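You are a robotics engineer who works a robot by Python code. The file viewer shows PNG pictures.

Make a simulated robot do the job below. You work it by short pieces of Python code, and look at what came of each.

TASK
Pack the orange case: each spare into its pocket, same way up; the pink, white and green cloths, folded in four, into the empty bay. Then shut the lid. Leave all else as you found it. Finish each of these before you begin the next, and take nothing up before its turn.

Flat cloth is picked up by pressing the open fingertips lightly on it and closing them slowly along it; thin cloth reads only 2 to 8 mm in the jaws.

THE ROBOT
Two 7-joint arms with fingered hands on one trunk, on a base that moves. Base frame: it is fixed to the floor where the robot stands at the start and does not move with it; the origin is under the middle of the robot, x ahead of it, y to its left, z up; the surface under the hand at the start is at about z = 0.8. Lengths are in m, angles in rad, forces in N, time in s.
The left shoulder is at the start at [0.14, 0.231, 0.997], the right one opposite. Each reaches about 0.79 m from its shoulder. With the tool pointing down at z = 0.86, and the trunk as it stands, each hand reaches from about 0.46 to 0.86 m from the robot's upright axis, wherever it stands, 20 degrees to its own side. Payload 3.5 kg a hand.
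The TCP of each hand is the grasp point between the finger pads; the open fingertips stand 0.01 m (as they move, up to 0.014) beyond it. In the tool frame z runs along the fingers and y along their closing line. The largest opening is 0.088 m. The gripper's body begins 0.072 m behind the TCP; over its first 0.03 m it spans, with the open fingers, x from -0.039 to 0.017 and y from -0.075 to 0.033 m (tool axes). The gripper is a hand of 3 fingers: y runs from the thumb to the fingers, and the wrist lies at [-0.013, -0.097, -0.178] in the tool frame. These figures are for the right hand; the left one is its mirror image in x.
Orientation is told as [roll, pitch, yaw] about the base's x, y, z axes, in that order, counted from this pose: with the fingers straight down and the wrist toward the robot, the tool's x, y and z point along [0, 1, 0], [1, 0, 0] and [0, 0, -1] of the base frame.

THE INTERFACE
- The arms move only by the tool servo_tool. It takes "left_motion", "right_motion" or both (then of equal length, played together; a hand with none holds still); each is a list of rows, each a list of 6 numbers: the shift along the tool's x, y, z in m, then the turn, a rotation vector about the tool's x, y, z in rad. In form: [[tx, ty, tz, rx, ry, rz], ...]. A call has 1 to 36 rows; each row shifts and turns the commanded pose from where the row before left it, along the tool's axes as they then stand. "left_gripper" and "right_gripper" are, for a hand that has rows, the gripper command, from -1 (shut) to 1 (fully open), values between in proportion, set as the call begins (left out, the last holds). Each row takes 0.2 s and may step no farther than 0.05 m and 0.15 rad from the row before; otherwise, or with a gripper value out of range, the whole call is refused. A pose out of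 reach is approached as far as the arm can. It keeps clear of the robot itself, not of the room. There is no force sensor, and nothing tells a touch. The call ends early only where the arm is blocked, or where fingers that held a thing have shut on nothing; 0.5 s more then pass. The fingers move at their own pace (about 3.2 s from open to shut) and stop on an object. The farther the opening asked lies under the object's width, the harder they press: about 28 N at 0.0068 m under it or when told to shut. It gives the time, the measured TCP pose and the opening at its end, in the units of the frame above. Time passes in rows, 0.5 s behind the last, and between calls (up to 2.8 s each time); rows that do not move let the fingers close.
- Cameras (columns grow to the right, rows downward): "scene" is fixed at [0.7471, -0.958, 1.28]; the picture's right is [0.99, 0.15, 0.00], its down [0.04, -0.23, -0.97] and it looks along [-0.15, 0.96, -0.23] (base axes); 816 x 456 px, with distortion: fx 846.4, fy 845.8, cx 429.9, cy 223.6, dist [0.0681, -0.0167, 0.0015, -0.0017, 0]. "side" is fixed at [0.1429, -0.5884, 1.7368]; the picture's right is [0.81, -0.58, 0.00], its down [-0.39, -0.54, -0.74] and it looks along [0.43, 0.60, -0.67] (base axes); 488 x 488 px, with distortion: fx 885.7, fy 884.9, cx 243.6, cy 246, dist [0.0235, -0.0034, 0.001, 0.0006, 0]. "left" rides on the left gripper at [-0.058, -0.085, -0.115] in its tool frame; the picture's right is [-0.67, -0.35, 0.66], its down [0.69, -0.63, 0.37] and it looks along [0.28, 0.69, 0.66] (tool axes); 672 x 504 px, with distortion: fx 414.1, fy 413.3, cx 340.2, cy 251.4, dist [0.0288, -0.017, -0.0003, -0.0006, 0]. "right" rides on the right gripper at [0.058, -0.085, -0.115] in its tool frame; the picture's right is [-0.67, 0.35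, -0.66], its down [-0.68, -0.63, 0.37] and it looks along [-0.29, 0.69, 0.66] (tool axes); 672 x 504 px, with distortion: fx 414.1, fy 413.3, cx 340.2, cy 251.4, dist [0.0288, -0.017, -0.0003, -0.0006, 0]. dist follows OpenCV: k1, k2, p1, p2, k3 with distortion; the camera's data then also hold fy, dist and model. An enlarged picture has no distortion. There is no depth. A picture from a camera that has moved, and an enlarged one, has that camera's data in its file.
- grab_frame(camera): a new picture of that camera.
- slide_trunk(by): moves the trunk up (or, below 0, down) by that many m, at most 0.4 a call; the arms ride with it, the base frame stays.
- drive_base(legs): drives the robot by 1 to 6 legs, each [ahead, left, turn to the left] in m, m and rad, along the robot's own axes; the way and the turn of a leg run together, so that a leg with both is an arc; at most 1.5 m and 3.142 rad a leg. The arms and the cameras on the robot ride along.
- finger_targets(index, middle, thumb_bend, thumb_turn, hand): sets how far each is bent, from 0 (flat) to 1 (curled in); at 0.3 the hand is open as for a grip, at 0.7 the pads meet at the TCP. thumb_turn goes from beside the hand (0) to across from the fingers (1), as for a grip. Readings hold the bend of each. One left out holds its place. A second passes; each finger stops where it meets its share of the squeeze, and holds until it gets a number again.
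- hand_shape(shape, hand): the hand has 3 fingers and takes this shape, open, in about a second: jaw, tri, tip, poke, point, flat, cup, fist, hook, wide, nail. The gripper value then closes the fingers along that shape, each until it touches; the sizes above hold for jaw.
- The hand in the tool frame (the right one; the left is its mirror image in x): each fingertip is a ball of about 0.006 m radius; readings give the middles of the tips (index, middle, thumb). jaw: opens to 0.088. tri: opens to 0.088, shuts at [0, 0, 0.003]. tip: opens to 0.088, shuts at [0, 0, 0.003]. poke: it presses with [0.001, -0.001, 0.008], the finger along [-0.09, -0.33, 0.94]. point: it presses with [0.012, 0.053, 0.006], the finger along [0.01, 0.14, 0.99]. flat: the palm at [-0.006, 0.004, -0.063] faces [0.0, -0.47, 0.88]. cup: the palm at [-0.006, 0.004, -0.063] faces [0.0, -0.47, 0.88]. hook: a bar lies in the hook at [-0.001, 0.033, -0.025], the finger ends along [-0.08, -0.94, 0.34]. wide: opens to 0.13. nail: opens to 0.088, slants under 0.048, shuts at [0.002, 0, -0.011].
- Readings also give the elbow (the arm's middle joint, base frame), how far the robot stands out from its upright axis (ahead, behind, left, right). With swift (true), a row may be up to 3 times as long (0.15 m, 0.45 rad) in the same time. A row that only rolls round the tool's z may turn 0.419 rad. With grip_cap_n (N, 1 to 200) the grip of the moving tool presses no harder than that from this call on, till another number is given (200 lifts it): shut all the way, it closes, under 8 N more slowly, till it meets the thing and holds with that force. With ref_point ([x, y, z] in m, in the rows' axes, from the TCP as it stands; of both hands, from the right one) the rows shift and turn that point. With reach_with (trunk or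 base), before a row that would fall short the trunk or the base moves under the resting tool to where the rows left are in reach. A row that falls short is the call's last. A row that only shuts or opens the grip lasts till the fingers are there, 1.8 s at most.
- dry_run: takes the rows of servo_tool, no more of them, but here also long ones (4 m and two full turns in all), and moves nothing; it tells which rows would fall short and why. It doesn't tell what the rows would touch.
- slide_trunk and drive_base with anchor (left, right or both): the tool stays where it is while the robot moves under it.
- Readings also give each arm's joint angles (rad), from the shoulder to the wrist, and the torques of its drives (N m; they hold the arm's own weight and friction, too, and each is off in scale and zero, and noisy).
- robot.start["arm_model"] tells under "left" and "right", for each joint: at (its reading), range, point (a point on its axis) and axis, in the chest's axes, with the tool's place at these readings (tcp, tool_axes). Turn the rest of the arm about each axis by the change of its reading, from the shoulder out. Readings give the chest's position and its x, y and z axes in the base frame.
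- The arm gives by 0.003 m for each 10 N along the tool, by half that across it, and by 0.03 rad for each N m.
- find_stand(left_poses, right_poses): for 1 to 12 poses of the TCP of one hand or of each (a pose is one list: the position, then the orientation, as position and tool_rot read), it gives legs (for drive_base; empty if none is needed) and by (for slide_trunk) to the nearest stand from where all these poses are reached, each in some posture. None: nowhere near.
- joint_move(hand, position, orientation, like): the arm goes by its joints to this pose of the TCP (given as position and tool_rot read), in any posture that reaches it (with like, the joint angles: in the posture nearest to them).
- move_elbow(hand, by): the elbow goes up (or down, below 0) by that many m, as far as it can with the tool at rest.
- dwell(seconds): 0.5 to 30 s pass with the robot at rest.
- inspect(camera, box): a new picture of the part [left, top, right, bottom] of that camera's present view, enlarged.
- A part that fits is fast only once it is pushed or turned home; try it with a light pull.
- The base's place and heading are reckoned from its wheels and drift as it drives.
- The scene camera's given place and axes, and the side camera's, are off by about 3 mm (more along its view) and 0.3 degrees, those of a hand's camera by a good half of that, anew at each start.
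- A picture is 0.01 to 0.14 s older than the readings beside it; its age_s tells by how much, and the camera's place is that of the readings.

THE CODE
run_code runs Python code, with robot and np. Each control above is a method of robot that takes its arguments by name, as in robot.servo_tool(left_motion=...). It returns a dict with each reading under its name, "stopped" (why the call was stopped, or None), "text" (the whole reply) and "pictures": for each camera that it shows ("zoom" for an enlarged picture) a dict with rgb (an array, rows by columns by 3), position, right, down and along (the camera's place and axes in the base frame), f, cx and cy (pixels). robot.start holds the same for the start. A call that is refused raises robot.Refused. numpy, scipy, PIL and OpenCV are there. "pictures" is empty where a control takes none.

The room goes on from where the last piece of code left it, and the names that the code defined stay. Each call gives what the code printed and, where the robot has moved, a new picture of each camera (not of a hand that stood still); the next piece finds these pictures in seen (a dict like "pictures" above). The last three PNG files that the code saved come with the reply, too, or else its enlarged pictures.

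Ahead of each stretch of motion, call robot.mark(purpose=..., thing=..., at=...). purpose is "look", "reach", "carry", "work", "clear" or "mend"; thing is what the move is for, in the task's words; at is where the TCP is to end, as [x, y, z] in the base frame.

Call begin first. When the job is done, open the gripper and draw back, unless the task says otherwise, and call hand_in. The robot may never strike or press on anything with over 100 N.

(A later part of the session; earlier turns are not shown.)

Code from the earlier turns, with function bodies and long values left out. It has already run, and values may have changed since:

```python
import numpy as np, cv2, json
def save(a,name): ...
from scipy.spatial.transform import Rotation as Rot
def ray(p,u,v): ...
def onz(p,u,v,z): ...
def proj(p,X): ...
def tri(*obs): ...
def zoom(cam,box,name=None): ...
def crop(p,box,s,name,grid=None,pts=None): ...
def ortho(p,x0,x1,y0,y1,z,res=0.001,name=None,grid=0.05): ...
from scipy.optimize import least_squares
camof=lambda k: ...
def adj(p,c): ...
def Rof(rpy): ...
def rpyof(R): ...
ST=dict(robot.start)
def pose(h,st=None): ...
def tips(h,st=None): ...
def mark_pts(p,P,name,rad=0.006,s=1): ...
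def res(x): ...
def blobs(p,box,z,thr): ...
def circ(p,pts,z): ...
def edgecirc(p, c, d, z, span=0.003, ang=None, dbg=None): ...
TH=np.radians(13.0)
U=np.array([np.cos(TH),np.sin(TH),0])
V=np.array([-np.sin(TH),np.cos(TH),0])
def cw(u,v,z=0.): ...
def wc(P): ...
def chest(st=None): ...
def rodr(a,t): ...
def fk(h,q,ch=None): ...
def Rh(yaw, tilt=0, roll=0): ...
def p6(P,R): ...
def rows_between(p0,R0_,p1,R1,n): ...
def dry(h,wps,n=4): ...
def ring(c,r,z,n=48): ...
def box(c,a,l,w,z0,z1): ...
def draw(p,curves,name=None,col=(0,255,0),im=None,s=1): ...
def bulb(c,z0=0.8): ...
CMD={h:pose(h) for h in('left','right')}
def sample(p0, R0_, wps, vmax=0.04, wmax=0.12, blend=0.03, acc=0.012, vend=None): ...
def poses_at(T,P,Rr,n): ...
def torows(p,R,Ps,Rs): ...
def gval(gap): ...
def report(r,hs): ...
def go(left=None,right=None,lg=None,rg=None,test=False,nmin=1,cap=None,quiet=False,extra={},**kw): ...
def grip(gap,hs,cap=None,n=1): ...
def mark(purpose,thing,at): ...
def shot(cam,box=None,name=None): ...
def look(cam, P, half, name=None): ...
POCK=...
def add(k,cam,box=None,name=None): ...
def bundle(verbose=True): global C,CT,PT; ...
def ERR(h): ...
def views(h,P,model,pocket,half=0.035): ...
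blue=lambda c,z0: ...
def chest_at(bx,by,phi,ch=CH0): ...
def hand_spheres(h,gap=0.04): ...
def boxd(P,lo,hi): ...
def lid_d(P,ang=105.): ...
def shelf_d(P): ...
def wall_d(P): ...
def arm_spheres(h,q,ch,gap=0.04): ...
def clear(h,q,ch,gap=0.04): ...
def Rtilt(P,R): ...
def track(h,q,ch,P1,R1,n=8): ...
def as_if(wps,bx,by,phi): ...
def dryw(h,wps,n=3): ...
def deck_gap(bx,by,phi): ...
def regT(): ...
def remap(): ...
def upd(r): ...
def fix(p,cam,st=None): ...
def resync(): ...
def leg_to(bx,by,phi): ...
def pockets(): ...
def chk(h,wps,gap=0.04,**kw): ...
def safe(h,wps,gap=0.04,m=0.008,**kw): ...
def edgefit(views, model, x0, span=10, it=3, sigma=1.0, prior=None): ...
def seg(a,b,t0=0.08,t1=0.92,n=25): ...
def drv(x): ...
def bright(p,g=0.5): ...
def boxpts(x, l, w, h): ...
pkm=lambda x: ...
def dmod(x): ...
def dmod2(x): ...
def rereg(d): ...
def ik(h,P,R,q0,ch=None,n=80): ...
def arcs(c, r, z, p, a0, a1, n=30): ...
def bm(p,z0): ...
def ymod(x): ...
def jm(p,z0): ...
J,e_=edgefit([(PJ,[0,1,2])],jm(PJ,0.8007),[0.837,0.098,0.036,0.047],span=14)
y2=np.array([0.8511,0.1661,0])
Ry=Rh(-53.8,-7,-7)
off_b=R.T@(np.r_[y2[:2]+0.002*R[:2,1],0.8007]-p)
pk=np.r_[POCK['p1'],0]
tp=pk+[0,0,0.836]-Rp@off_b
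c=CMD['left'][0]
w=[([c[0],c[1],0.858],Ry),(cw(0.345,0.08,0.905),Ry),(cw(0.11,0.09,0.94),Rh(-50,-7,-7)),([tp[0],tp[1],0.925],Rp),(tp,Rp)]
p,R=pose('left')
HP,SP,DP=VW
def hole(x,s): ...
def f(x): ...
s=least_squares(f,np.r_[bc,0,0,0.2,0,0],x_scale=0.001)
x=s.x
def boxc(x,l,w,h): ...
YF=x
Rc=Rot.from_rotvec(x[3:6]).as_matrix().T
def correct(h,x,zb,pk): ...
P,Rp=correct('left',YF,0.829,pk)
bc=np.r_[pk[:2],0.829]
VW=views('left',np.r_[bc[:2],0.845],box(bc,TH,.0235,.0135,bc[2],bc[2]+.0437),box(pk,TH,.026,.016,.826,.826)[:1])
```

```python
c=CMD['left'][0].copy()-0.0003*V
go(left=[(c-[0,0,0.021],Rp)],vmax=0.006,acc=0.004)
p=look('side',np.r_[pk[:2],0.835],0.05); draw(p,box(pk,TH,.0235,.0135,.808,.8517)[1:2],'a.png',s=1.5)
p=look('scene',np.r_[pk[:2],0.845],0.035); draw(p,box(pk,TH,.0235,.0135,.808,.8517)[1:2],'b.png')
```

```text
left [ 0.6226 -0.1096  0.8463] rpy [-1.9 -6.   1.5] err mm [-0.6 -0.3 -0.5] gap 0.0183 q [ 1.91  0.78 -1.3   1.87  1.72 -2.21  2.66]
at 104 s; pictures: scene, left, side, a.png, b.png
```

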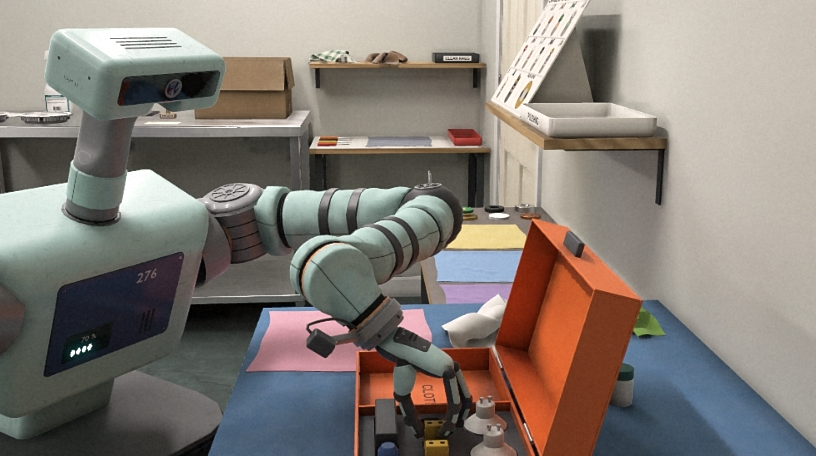

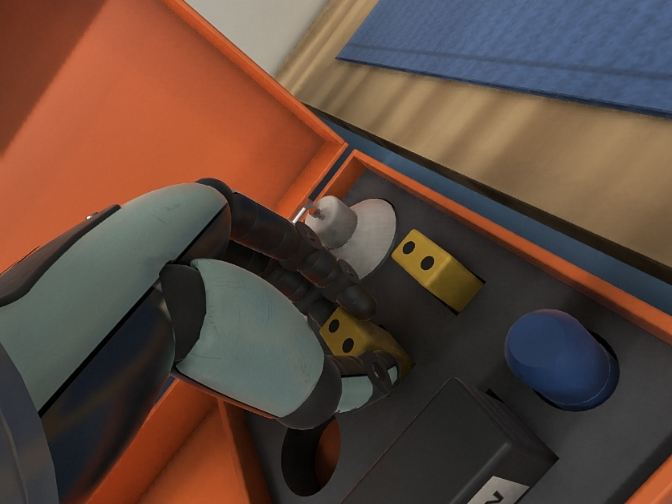

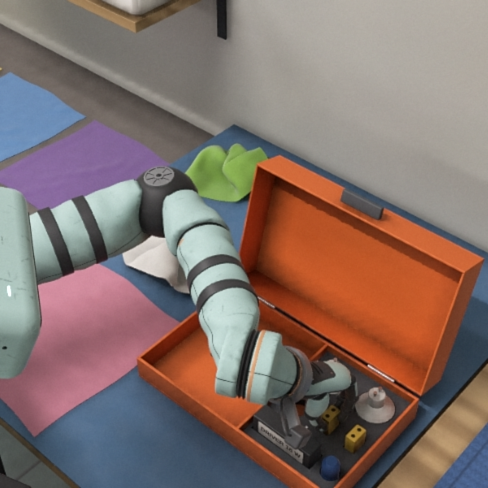

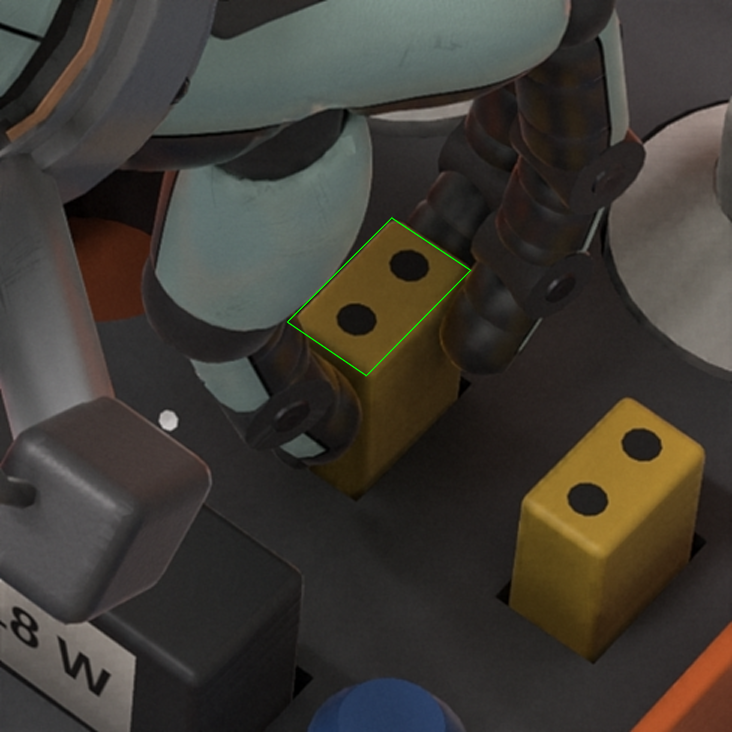

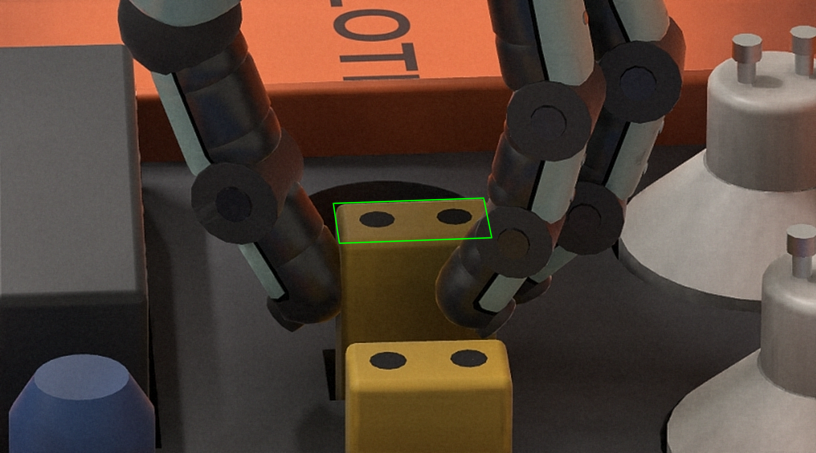

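```python
c=CMD['left'][0].copy()
mark('clear','spare yellow connector',[c[0],c[1],0.90])
grip(0.030,'left')
jar=np.array([J[0],J[1],0]); qj=np.array([1.5,1.2,-0.8,0.9,2.4,-1.4,-0.4])
for yaw in(-72,-78,-84,-90):
  for t in(-8,-13,-18):
    for ro in(0,-6):
        q,e=track('left',qj,chest(),jar+[0,0,0.84],Rh(yaw,t,ro),4); q2,e2=track('left',q,chest(),jar+[0,0,0.868]+0.02*V,Rh(yaw,t,ro),2)
        print(yaw,t,ro,round(e,4),clear('left',q,chest(),0.05)[:2],clear('left',q2,chest(),0.05)[:2],q[3].round(2))
```

```text
left [ 0.6228 -0.1095  0.8462] rpy [-1.9 -6.   1.5] err mm [-0.4 -0.2 -0.6] gap 0.0301 q [ 1.91  0.78 -1.3   1.87  1.72 -2.21  2.66]
  tips [[-0.0052, 0.0204, 0.0027], [0.0102, 0.0212, 0.0037], [-0.0002, -0.0207, 0.0017]]
-72 -8 0 0.0 (np.float64(-0.026), 18) (np.float64(-0.01), 18) 1.01
-72 -8 -6 0.0 (np.float64(-0.015), 18) (np.float64(-0.008), 18) 0.84
-72 -13 0 0.0 (np.float64(-0.021), 18) (np.float64(-0.001), 18) 1.04
-72 -13 -6 0.0 (np.float64(-0.012), 18) (np.float64(0.002), 18) 0.88
-72 -18 0 0.0 (np.float64(-0.013), 18) (np.float64(0.007), 18) 1.07
-72 -18 -6 0.0 (np.float64(-0.005), 18) (np.float64(0.01), 18) 0.91
-78 -8 0 0.0 (np.float64(-0.015), 18) (np.float64(-0.003), 18) 0.89
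-78 -8 -6 0.0 (np.float64(-0.004), 18) (np.float64(0.001), 18) 0.68
-78 -13 0 0.0 (np.float64(-0.009), 18) (np.float64(0.006), 18) 0.92
-78 -13 -6 0.0 (np.float64(0.001), 18) (np.float64(0.01), 18) 0.72
-78 -18 0 0.0 (np.float64(-0.001), 18) (np.float64(0.014), 18) 0.94
-78 -18 -6 0.0 (np.float64(0.008), 18) (np.float64(0.019), 18) 0.74
-84 -8 0 0.0 (np.float64(-0.003), 18) (np.float64(0.005), 18) 0.75
-84 -8 -6 0.0 (np.float64(0.007), 25) (np.float64(0.011), 18) 0.44
-84 -13 0 0.0 (np.float64(0.004), 18) (np.float64(0.015), 18) 0.77
-84 -13 -6 0.0 (np.float64(0.013), 18) (np.float64(0.02), 18) 0.48
-84 -18 0 0.0 (np.float64(0.011), 18) (np.float64(0.023), 18) 0.78
-84 -18 -6 0.0 (np.float64(0.02), 18) (np.float64(0.029), 18) 0.49
-90 -8 0 0.0 (np.float64(0.008), 25) (np.float64(0.015), 18) 0.56
-90 -8 -6 0.0084 (np.float64(0.001), 25) (np.float64(0.015), 25) 0.33
-90 -13 0 0.0 (np.float64(0.016), 18) (np.float64(0.024), 18) 0.56
-90 -13 -6 0.0085 (np.float64(0.013), 25) (np.float64(0.024), 25) 0.3
-90 -18 0 0.0 (np.float64(0.024), 18) (np.float64(0.033), 18) 0.55
-90 -18 -6 0.0089 (np.float64(0.024), 24) (np.float64(0.035), 25) 0.3
at 106 s; pictures: scene, left, side
```

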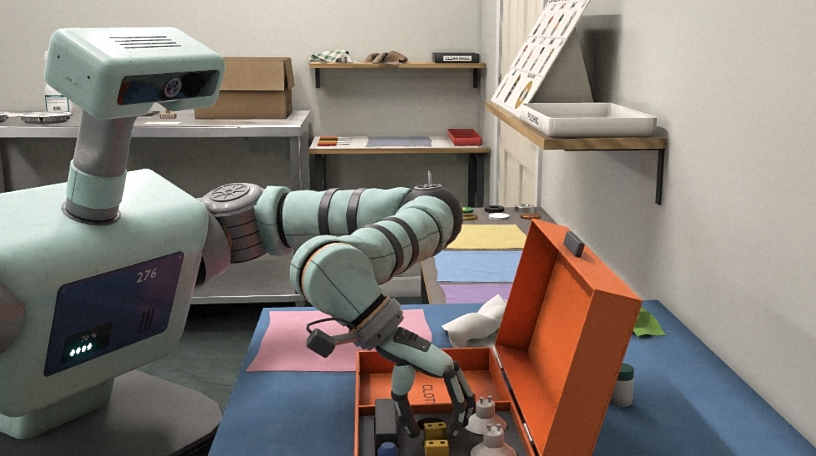

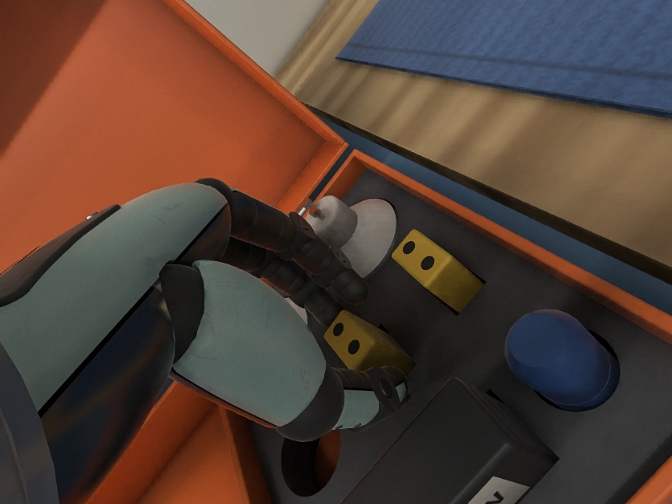

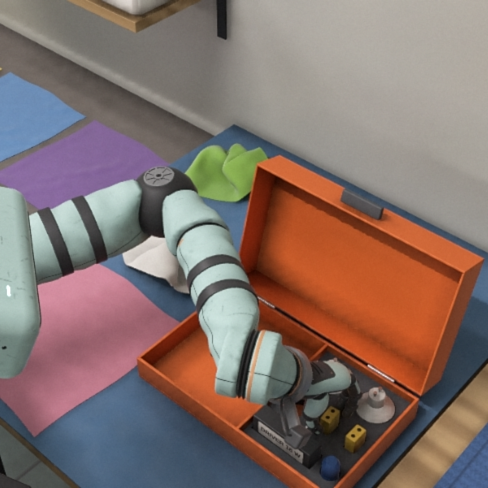

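```python
Rj=Rh(-88,-16); tj=jar+[0,0,0.8345]-Rj@[0.002,-0.0005,0.003]
c=CMD['left'][0].copy()
w=[([c[0],c[1],0.915],Rp),(cw(0.11,0.09,0.94),Rh(-55,-10)),(cw(0.325,0.05,0.89),Rj),(tj+[0,0,0.033]+0.006*V,Rj)]
Rq=Rh(-22,-16)
w2=[(tj,Rj),(tj+[0,0,0.015],Rj),(cw(0.325,0.05,0.89),Rj),(cw(0.11,0.09,0.94),Rh(-55,-16)),(np.r_[POCK['med'],0.92],Rq),(np.r_[POCK['med'],0.845],Rq)]
print(dryw('left',w+w2))
safe('left',w,gap=0.05,blend=0.05)
```

```text
every row is in reach
left lid (np.float64(0.014), 'sphere', 18, 'row', 21) shelf 0.038 lowest arm 0.891 ikerr 0.003 [ 1.47  0.89 -0.07  0.67  2.17 -1.99 -0.52]
23 rows: every row is in reach
at 106 s; pictures: scene, side
```

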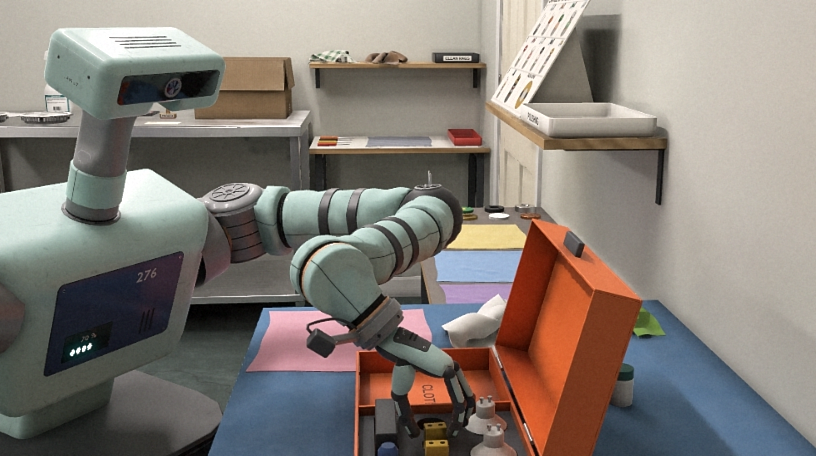

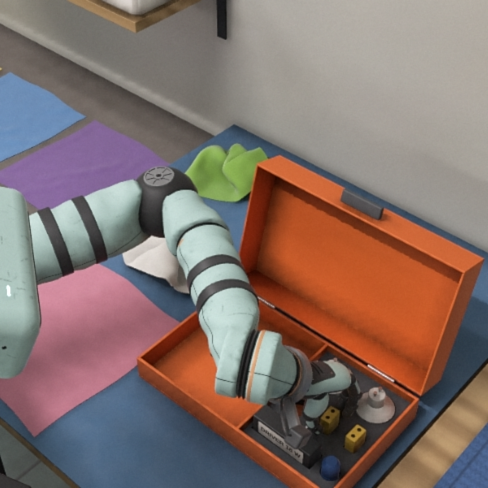

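```python
go(left=[([c[0],c[1],0.875],Rp)],vend=0.012,quiet=True)
mark('reach','spare jar',tj)
w[-1]=w[-1]+(0.025,)
go(left=w,lg=0.050,blend=0.05)
print(ST['left_elbow'],clear('left',np.array(ST['left_joint angles']),chest(),0.05))
PJ=look('left',jar+[0,0,0.83],0.04)
J2,e_=edgefit([(PJ,[0,1,2])],jm(PJ,0.8007),J,span=10,prior=[.01,.01,.0005,.0005]); print('jar',J2,e_); draw(PJ,jm(PJ,0.8007)(J2),'a.png')
p=look('side',cw(0.27,0.0,1.0),0.12,'b.png')
```

```text
left [0.8352 0.1013 0.8696] rpy [  0.  -16.2 -88.1] err mm [ 0.5 -0.2 -0.9] gap 0.048 q [ 1.45  0.83  0.1   0.73  2.06 -2.08 -0.45]
[np.float64(0.5670078326383753), np.float64(0.2684097439297766), np.float64(0.928)] (np.float64(0.01), 18, np.float64(0.198))
jar [0.83707643 0.09367047 0.03500825 0.04632471] 0.41
at 112 s; pictures: scene, left, side, a.png, b.png
```

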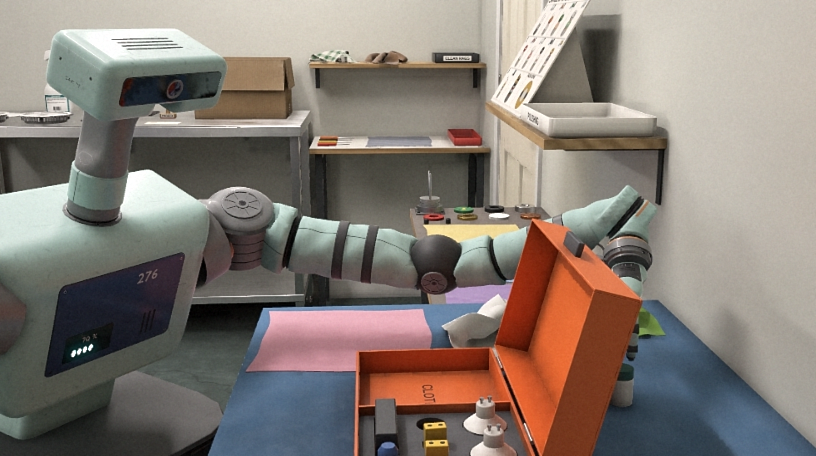

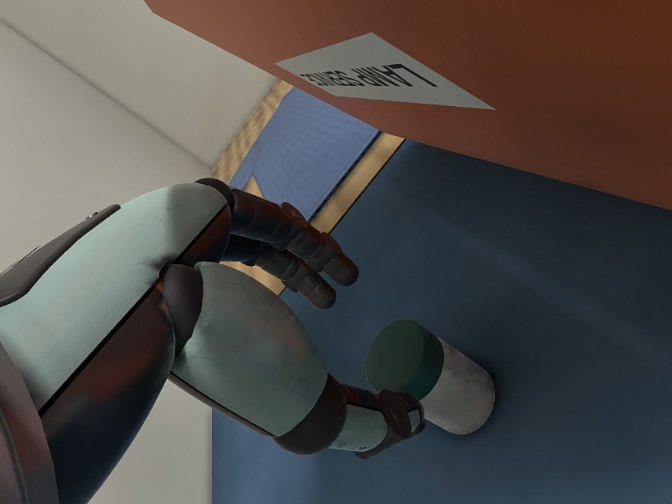

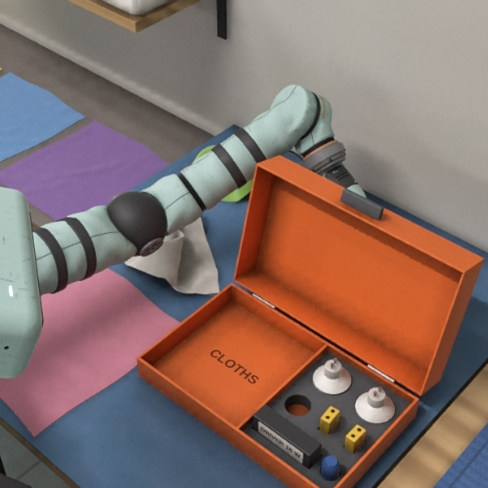

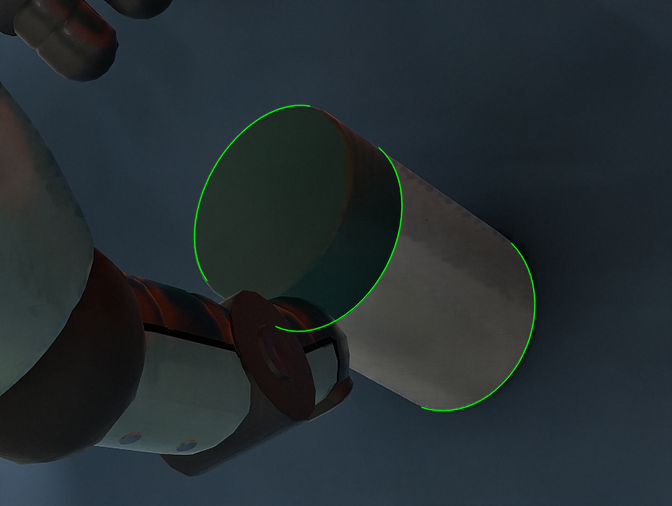

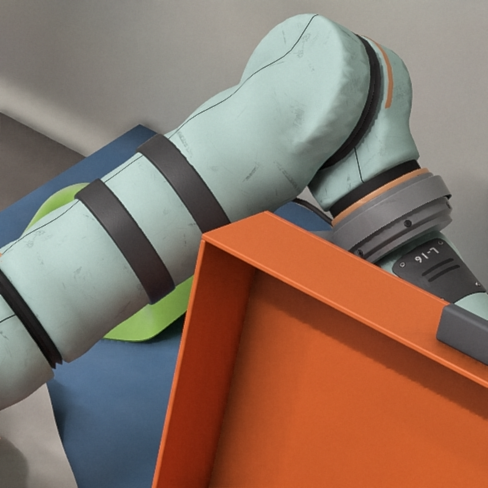

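```python
q=np.array(ST['left_joint angles']); p,R,pts,axs=fk('left',q); print(pts.round(3))
def swivel(h,q,steps,ds=0.05):
    out=[];q=q.copy(); p0,R0_,_,_=fk(h,q); prev=None
    for i in range(abs(steps)):
        p,Rc,pts,axs=fk(h,q); J=np.vstack([np.cross(axs,p-pts).T,0.2*axs.T]); nv=np.linalg.svd(J)[2][-1]
        if prev is None: nv*=np.sign(nv[2])*np.sign(steps)
        else: nv*=np.sign(nv@prev)
        prev=nv; q=q+ds*nv
        for k in range(3):
            p,Rc,pts,axs=fk(h,q); J=np.vstack([np.cross(axs,p-pts).T,0.2*axs.T]); q=q+np.linalg.pinv(J)@np.r_[p0-p,0.2*Rot.from_matrix(R0_@Rc.T).as_rotvec()]
        out.append((q.copy(),fk(h,q)[2][3]))
    return out
for st in(-40,40):
    for q_,el in swivel('left',q,st)[3::6]: print(st,q_.round(2),el.round(3),clear('left',q_,chest(),0.05))
```

```text
[[0.225 0.182 0.973]
 [0.271 0.23  0.981]
 [0.357 0.245 0.958]
 [0.567 0.269 0.928]
 [0.662 0.269 0.941]
 [0.839 0.246 1.018]
 [0.841 0.202 0.985]]
-40 [ 1.45  0.89 -0.04  0.73  2.16 -2.   -0.48] [0.566 0.279 0.934] (np.float64(0.01), 18, np.float64(0.198))
-40 [ 1.46  0.96 -0.25  0.73  2.31 -1.89 -0.55] [0.565 0.293 0.944] (np.float64(0.01), 18, np.float64(0.198))
-40 [ 1.49  1.03 -0.47  0.73  2.45 -1.78 -0.61] [0.564 0.303 0.957] (np.float64(0.01), 18, np.float64(0.198))
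-40 [ 1.54  1.09 -0.69  0.74  2.6  -1.69 -0.68] [0.563 0.311 0.971] (np.float64(0.01), 18, np.float64(0.196))
-40 [ 1.6   1.14 -0.91  0.74  2.75 -1.61 -0.76] [0.562 0.316 0.985] (np.float64(0.01), 18, np.float64(0.191))
-40 [ 1.68  1.17 -1.14  0.75  2.9  -1.55 -0.83] [0.561 0.317 1.   ] (np.float64(0.01), 18, np.float64(0.188))
-40 [ 1.76  1.19 -1.37  0.75  3.05 -1.5  -0.91] [0.56  0.317 1.014] (np.float64(0.01), 18, np.float64(0.187))
40 [ 1.46  0.78  0.24  0.73  1.97 -2.17 -0.41] [0.567 0.257 0.924] (np.float64(0.01), 18, np.float64(0.198))
40 [ 1.49  0.7   0.45  0.73  1.82 -2.29 -0.37] [0.568 0.239 0.922] (np.float64(0.01), 18, np.float64(0.198))
40 [ 1.53  0.63  0.66  0.74  1.67 -2.42 -0.35] [0.568 0.22  0.924] (np.float64(0.01), 18, np.float64(0.198))
40 [ 1.59  0.57  0.87  0.74  1.5  -2.52 -0.35] [0.569 0.202 0.931] (np.float64(0.007), 25, np.float64(0.198))
40 [ 1.65  0.52  1.07  0.74  1.31 -2.59 -0.38] [0.569 0.186 0.941] (np.float64(0.002), 24, np.float64(0.198))
40 [ 1.72  0.49  1.25  0.75  1.1  -2.62 -0.44] [0.568 0.174 0.954] (np.float64(-0.003), 24, np.float64(0.198))
40 [ 1.79  0.47  1.42  0.75  0.88 -2.61 -0.53] [0.568 0.165 0.967] (np.float64(-0.007), 24, np.float64(0.198))
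at 112 s; pictures: none, as the robot has not moved
```

```python
r=upd(robot.move_elbow(hand='left',by=0.04)); report(r,['left']); print(ST['left_elbow'])
assert ST['left_elbow'][1]>0.27
CMD['left']=(pose('left')[0]-np.array([0.0003,-0.0003,-0.0007]),CMD['left'][1])
jar=np.array([J2[0],J2[1],0]); tj=jar+[0,0,0.8345]-Rj@[0.002,-0.0005,0.003]; e=ERR('left')
w=[(tj+[0,0,0.022]-e+0.001*V,Rj),(tj-e,Rj)]
safe('left',w,gap=0.05,m=0.004)
go(left=w,vmax=0.01,blend=0.005); print(ST['left_elbow'])
PJ=look('left',jar+[0,0,0.83],0.04); draw(PJ,jm(PJ,0.8007)(J2),'a.png')
p=look('scene',jar+[0,0,0.83],0.04); mark_pts(p,tips('left'),'b.png')
```

```text
left [0.8347 0.102  0.8704] rpy [  0.  -16.2 -88.1] err mm [-0.   0.5 -0.1] gap 0.048 q [ 1.51  1.06 -0.6   0.74  2.54 -1.73 -0.65]
[np.float64(0.5630078326383753), np.float64(0.3084097439297766), np.float64(0.965)]
left lid (np.float64(0.011), 'sphere', 18, 'row', 1) shelf 0.198 lowest arm 0.881 ikerr 0.000 [ 1.42  0.9  -0.18  0.69  2.21 -1.87 -0.61]
3 rows: every row is in reach
left [0.8352 0.093  0.8368] rpy [  0.  -16.2 -88.1] err mm [ 0.4 -1.2 -1.4] gap 0.048 q [ 1.46  1.03 -0.58  0.74  2.5  -1.67 -0.71]
[np.float64(0.5620078326383754), np.float64(0.3044097439297766), np.float64(0.948)]
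at 115 s; pictures: scene, left, side, a.png, b.png
```

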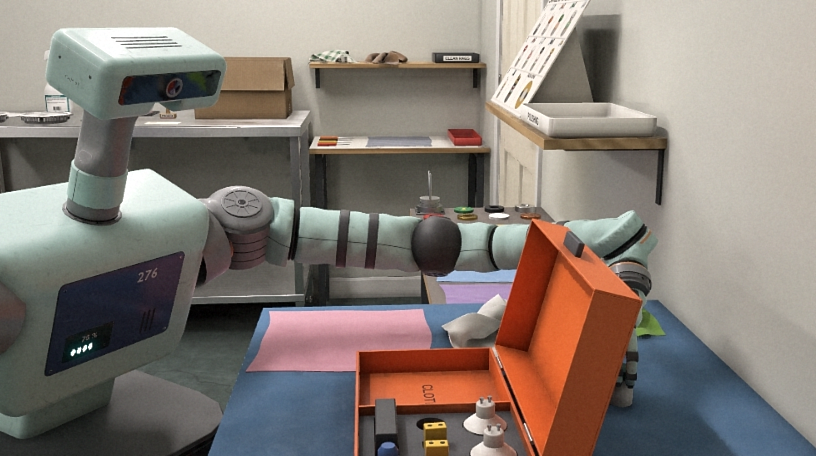

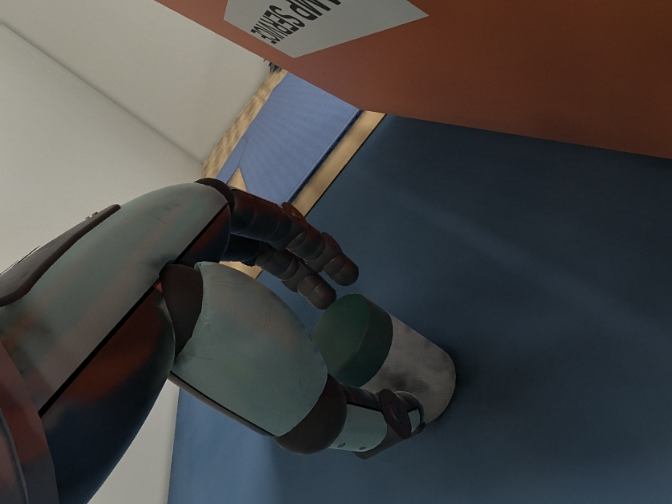

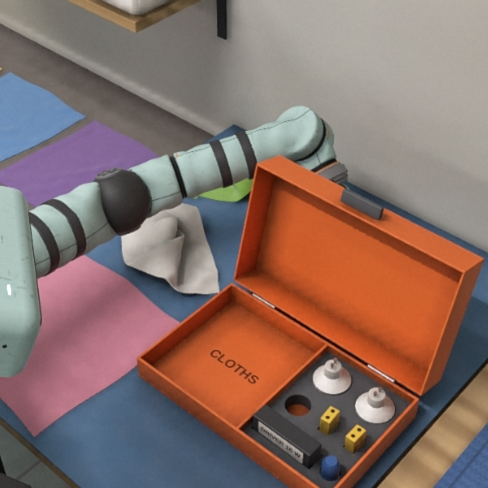

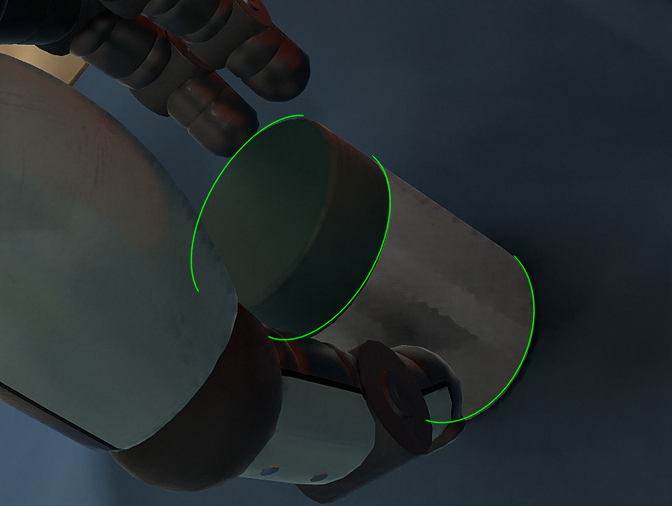

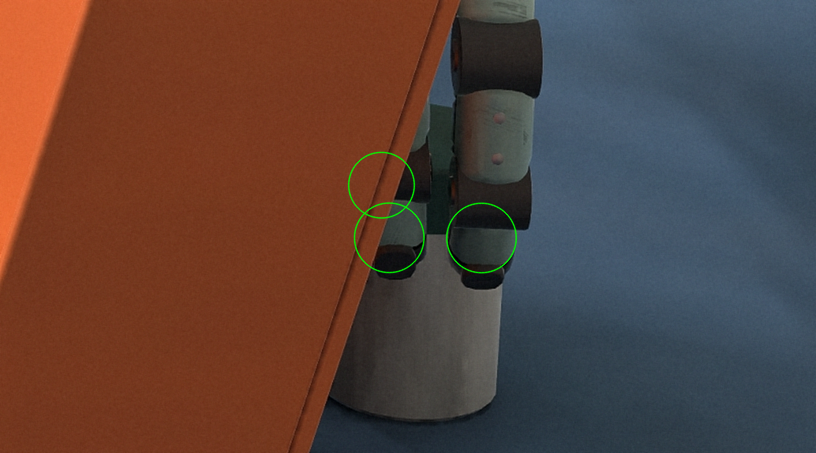

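```python
grip(0,'left',cap=9)
PJ=look('left',jar+[0,0,0.83],0.04); draw(PJ,jm(PJ,0.8007)(J2),'a.png')
p,R=pose('left'); off_b=R.T@(np.r_[jar[:2],0.8007]-p)
Rq=Rh(-22,-16); pk=np.r_[POCK['med'],0]; tp=pk+[0,0,0.836]-Rq@off_b; c=CMD['left'][0]
w=[(c+[0,0,0.018]+0.004*V,Rj,0.02),(cw(0.33,0.05,0.90),Rj,0.03),(cw(0.11,0.09,0.95),Rh(-55,-16)),([tp[0],tp[1],0.925],Rq),(tp,Rq)]
safe('left',w,gap=0.03,blend=0.05)
```

```text
left [0.8349 0.0931 0.837 ] rpy [  0.  -16.2 -88.1] err mm [ 0.1 -1.1 -1.2] gap 0.0267 q [ 1.45  1.03 -0.58  0.74  2.5  -1.67 -0.71]
  tips [[-0.0049, 0.0178, 0.003], [0.0094, 0.0186, 0.0026], [-0.0001, -0.0208, 0.0016]]
left lid (np.float64(0.014), 'sphere', 18, 'row', 0) shelf 0.034 lowest arm 0.851 ikerr 0.036 [-0.9   2.55  1.42  2.14  1.28 -1.42  2.13]
23 rows: every row is in reach
at 117 s; pictures: scene, left, side, a.png
```

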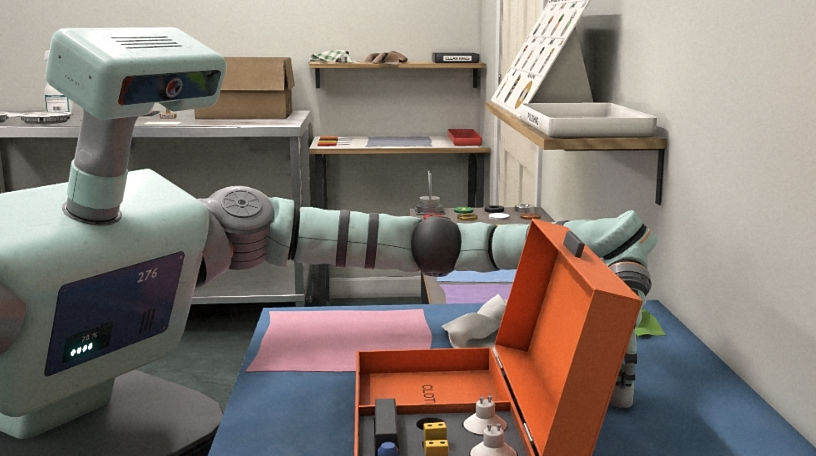

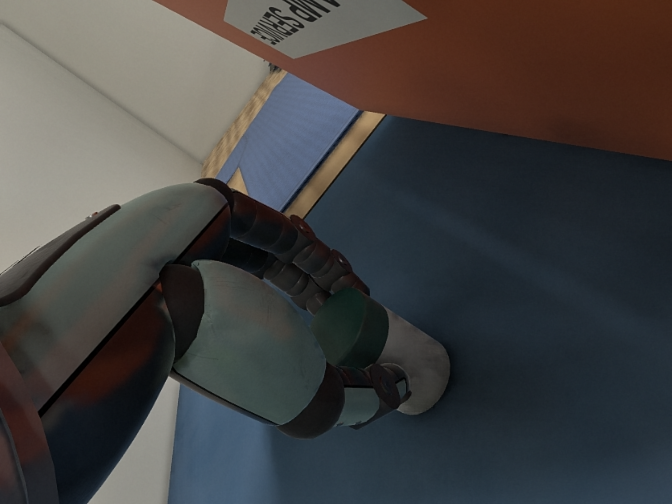

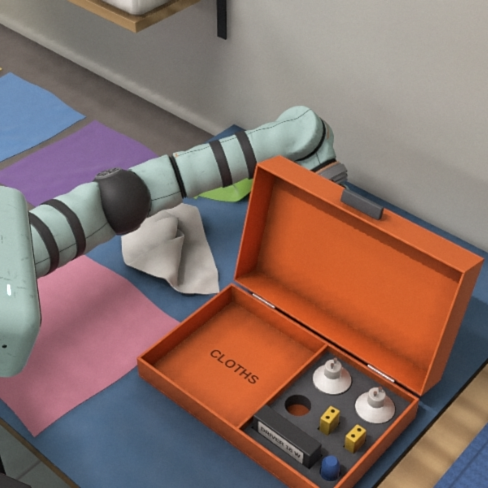

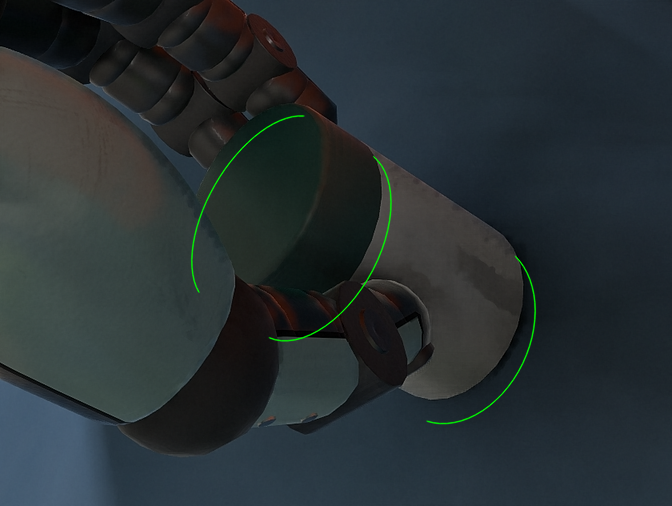

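```python
off_b=off_b+R.T@(np.r_[0.004*R[:2,1]/np.linalg.norm(R[:2,1]),0.001])
tp=pk+[0,0,0.838]-Rq@off_b
mark('carry','spare jar',tp-[0,0,0.03])
w1=[(c+[0,0,0.018]+0.004*V,Rj,0.02),(cw(0.33,0.045,0.90),Rj,0.03),(cw(0.23,0.075,0.935),Rh(-72,-16))]
go(left=w1,blend=0.05,vend=0.012); print(np.round(ST['left_elbow'],3))
w=[(cw(0.11,0.085,0.95),Rh(-55,-16)),([tp[0],tp[1],0.925],Rq),(tp,Rq)]
chk('left',w,gap=0.03,blend=0.05); go(left=w,test=True,blend=0.05);
```

```text
left [0.6907 0.2444 0.934 ] rpy [ -0.1 -16.2 -72.3] err mm [ 0.8 -1.5 -1. ] gap 0.027 q [ 0.34  1.5   0.49  1.66  2.53 -1.53 -0.21]
[0.421 0.495 0.956]
left lid (np.float64(0.042), 'sphere', 1, 'row', 0) shelf 0.086 lowest arm 0.875 ikerr 0.032 [-0.85  2.55  1.37  2.16  1.27 -1.38  2.14]
14 rows: every row is in reach
at 120 s; pictures: scene, left, side
```

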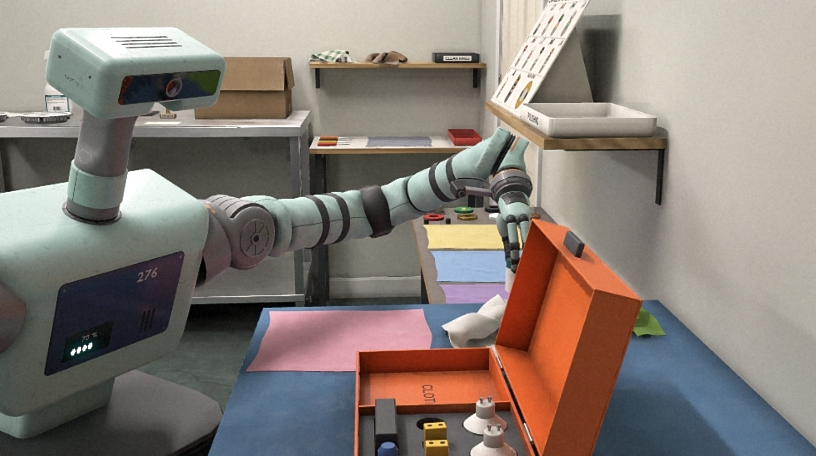

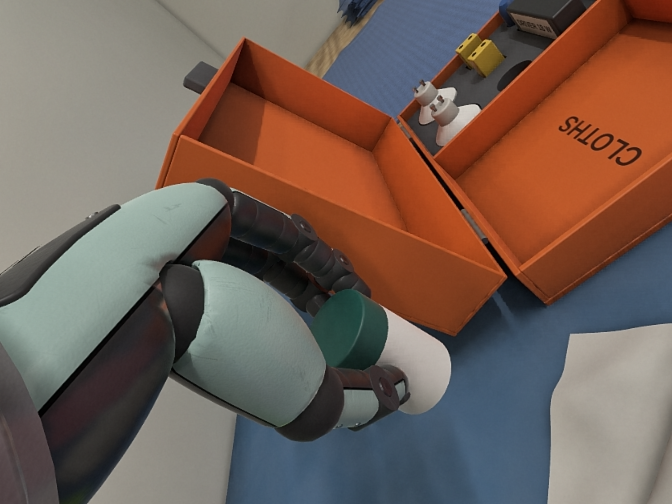

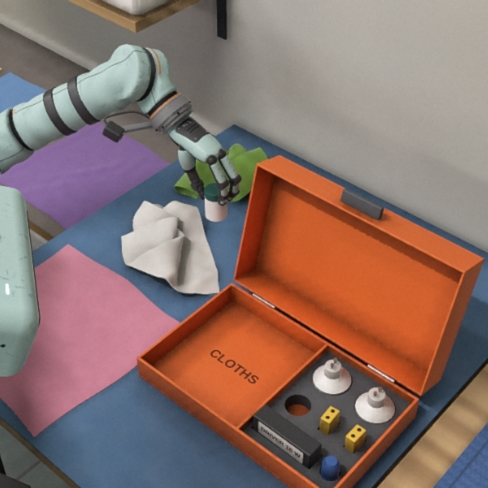

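```python
go(left=[(cw(0.11,0.085,0.95),Rh(-58,-16)),(cw(0.085,-0.06,0.935),Rh(-40,-16))],blend=0.05,vend=0.015); print(np.round(ST['left_elbow'],3))
assert ST['left_elbow'][2]>0.94
w=[([tp[0],tp[1],0.92],Rq),(tp,Rq)]
r=go(left=w,test=True,blend=0.03); assert 'short' not in r['text']
go(left=w,blend=0.03); print(np.round(ST['left_elbow'],3))
p,R=pose('left'); bc=p+R@off_b; print(wc(bc)-wc(pk))
jarm=lambda c,z0:[ring(c,.016,z0),ring(c,.016,z0+.035),ring(c,.0157,z0+.0463)]
VW=views('left',np.r_[bc[:2],0.855],jarm(bc,bc[2]),[ring(pk,.0171,.826)],half=0.04)
```

```text
left [0.5796 0.0803 0.9337] rpy [ -0.3 -15.9 -40.1] err mm [ 0.6 -1.4 -1.3] gap 0.027 q [-0.01  1.99  0.72  2.44  1.54 -1.02  1.37]
[0.419 0.464 1.096]
8 rows: left hand would fall short: row 5, 6, 7 (row 5: joint 2 at its end (1 is at the shoulder); short by 0.006 m and 0.017 rad; another posture of the arm reaches the last pose; with reach_with the robot looks for a place from which the rows are in reach)
left fingertips at the last pose, as now bent (base frame): [[0.623, -0.067, 0.874], [0.629, -0.053, 0.873], [0.59, -0.048, 0.864]]
Traceback (most recent call last):
  File "code63", line 4, in <module>
    r=go(left=w,test=True,blend=0.03); assert 'short' not in r['text']
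                                              ^^^^^^^^^^^^^^^^^^^^^^^^
AssertionError
at 123 s; pictures: scene, left, side
```

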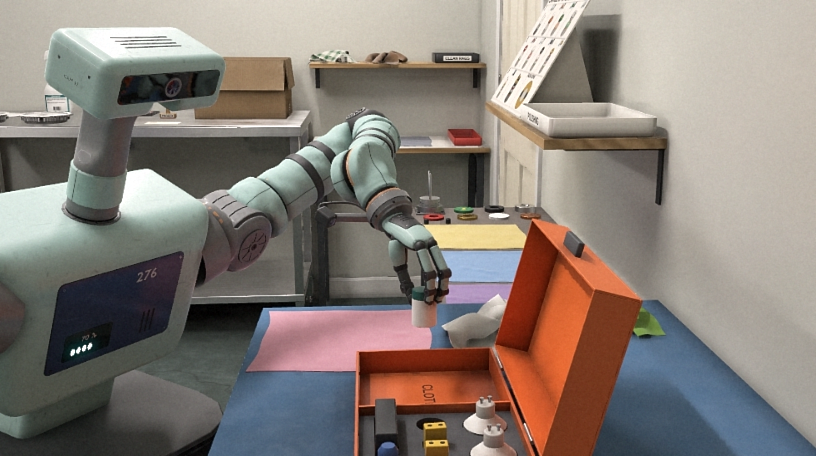

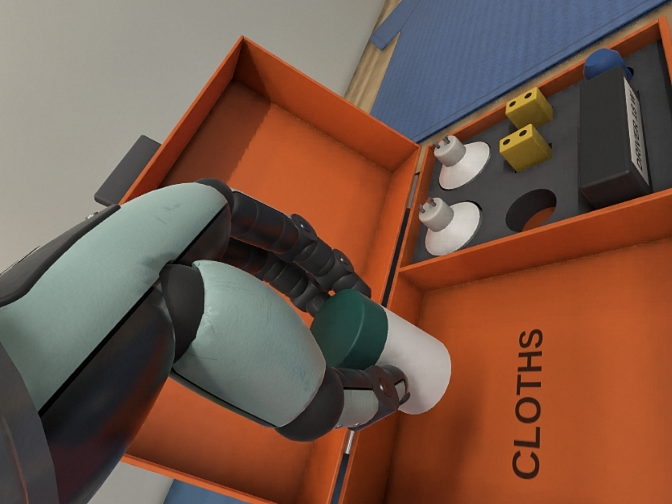

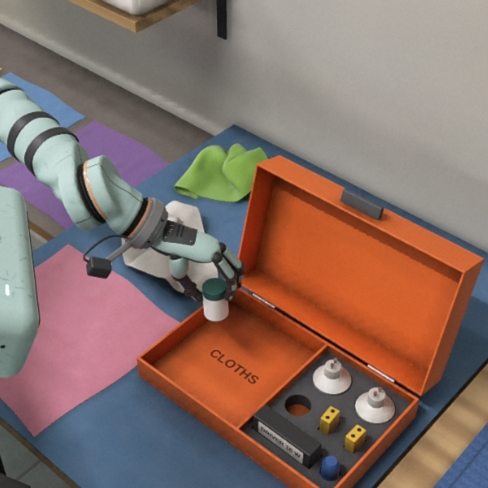

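```python
q=np.array(ST['left_joint angles'])
for st in(-80,40):
    for q_,el in swivel('left',q,st)[3::8]: print(st,q_.round(2),el.round(3))
for ya_ in(-25,-30,-35,-45,-60,-77):
    Rq=Rh(ya_,-16); t_=pk+[0,0,0.838]-Rq@off_b
    print(ya_,dryw('left',[([t_[0],t_[1],0.92],Rq),(t_,Rq),(t_-[0,0,0.03],Rq)],n=4)[:170])
```

```text
-80 [ 0.13  2.    0.58  2.44  1.54 -1.    1.37] [0.416 0.464 1.1  ]
-80 [ 0.4   2.05  0.29  2.46  1.53 -0.93  1.38] [0.408 0.461 1.115]
-80 [ 0.55  2.23  0.07  2.47  1.46 -0.73  1.4 ] [0.384 0.446 1.156]
-80 [ 0.57  2.45 -0.03  2.47  1.32 -0.47  1.49] [0.352 0.413 1.203]
-80 [ 0.55  2.62 -0.09  2.47  1.09 -0.28  1.69] [0.33  0.381 1.231]
-80 [ 0.53  2.71 -0.11  2.47  0.82 -0.2   1.95] [0.319 0.361 1.244]
-80 [ 0.53  2.76 -0.13  2.47  0.54 -0.16  2.23] [0.312 0.348 1.25 ]
-80 [ 0.52  2.8  -0.14  2.47  0.26 -0.14  2.51] [0.308 0.339 1.254]
-80 [ 0.51  2.83 -0.15  2.47 -0.02 -0.14  2.8 ] [0.304 0.331 1.258]
-80 [ 0.5   2.87 -0.16  2.47 -0.29 -0.15  3.09] [0.3   0.322 1.261]
40 [-0.15  1.98  0.86  2.43  1.53 -1.03  1.37] [0.419 0.465 1.093]
40 [-0.44  1.97  1.13  2.42  1.52 -1.05  1.36] [0.42  0.466 1.089]
40 [-0.72  1.97  1.41  2.41  1.5  -1.07  1.36] [0.421 0.466 1.086]
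40 [-1.01  1.97  1.69  2.41  1.48 -1.09  1.36] [0.423 0.466 1.083]
40 [-1.3   1.97  1.96  2.42  1.46 -1.1   1.36] [0.424 0.467 1.08 ]
-25 left hand would fall short: row 4, 6, 8, 10, 12 (row 4: joint 2 at its end (1 is at the shoulder); short by 0.013 m and 0.017 rad; another posture of the arm reaches the 
-30 left hand would fall short: row 4, 6, 7, 9, 11 (row 4: joint 2 at its end (1 is at the shoulder); short by 0.005 m and 0.0 rad; another posture of the arm reaches the las
-35 left hand would fall short: row 9, 11 (row 9: joint 2 at its end (1 is at the shoulder); short by 0.008 m and 0.0 rad; another posture of the arm reaches the last pose; w
-45 every row is in reach
-60 every row is in reach
-77 every row is in reach
at 123 s; pictures: scene, side
```

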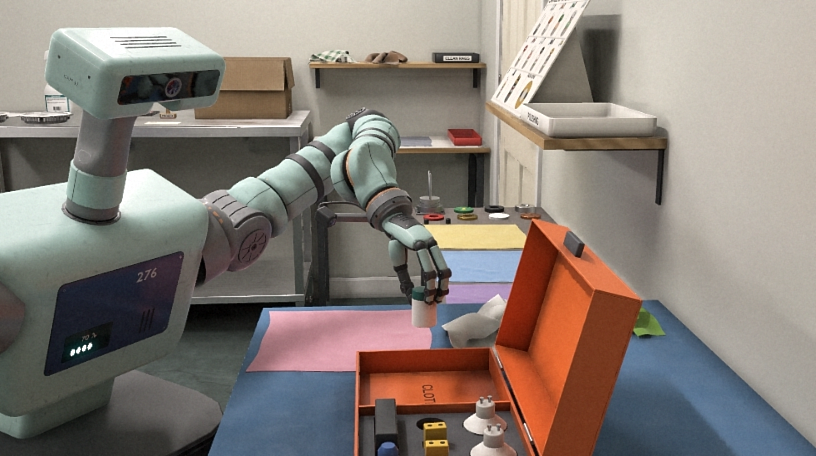

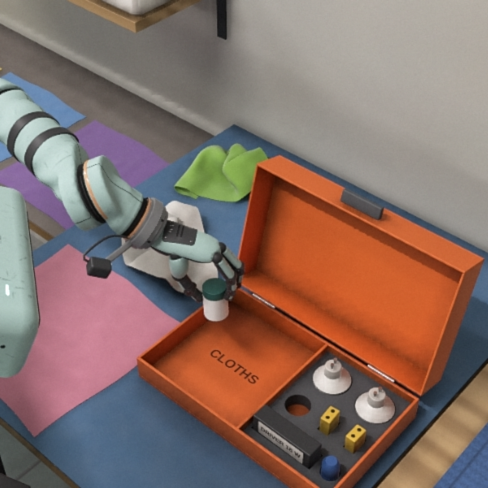

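```python
Rq=Rh(-44,-14); tp=pk+[0,0,0.838]-Rq@off_b
w=[([tp[0],tp[1],0.92],Rq),(tp,Rq)]
print(dryw('left',w+[(tp-[0,0,0.03],Rq)],n=5))
r=go(left=w,test=True,blend=0.03); assert 'short' not in r['text']
go(left=w,blend=0.03); print(np.round(ST['left_elbow'],3))
p,R=pose('left'); bc=p+R@off_b; print(wc(bc)-wc(pk))
jarm=lambda c,z0:[ring(c,.016,z0),ring(c,.016,z0+.035),ring(c,.0157,z0+.0463)]
VW=views('left',np.r_[bc[:2],0.855],jarm(bc,bc[2]),[ring(pk,.0171,.826)],half=0.04)
```

```text
every row is in reach
8 rows: every row is in reach
left [ 0.6096 -0.0585  0.8728] rpy [  0.  -14.  -44.2] err mm [ 0.3 -1.4 -0.6] gap 0.027 q [-0.69  2.56  1.16  2.1   1.18 -0.86  1.68]
[0.496 0.315 1.129]
[-6.35070103e-05 -1.43038514e-03  8.37389960e-01]
at 125 s; pictures: scene, left, side, a.png, b.png, c.png
```

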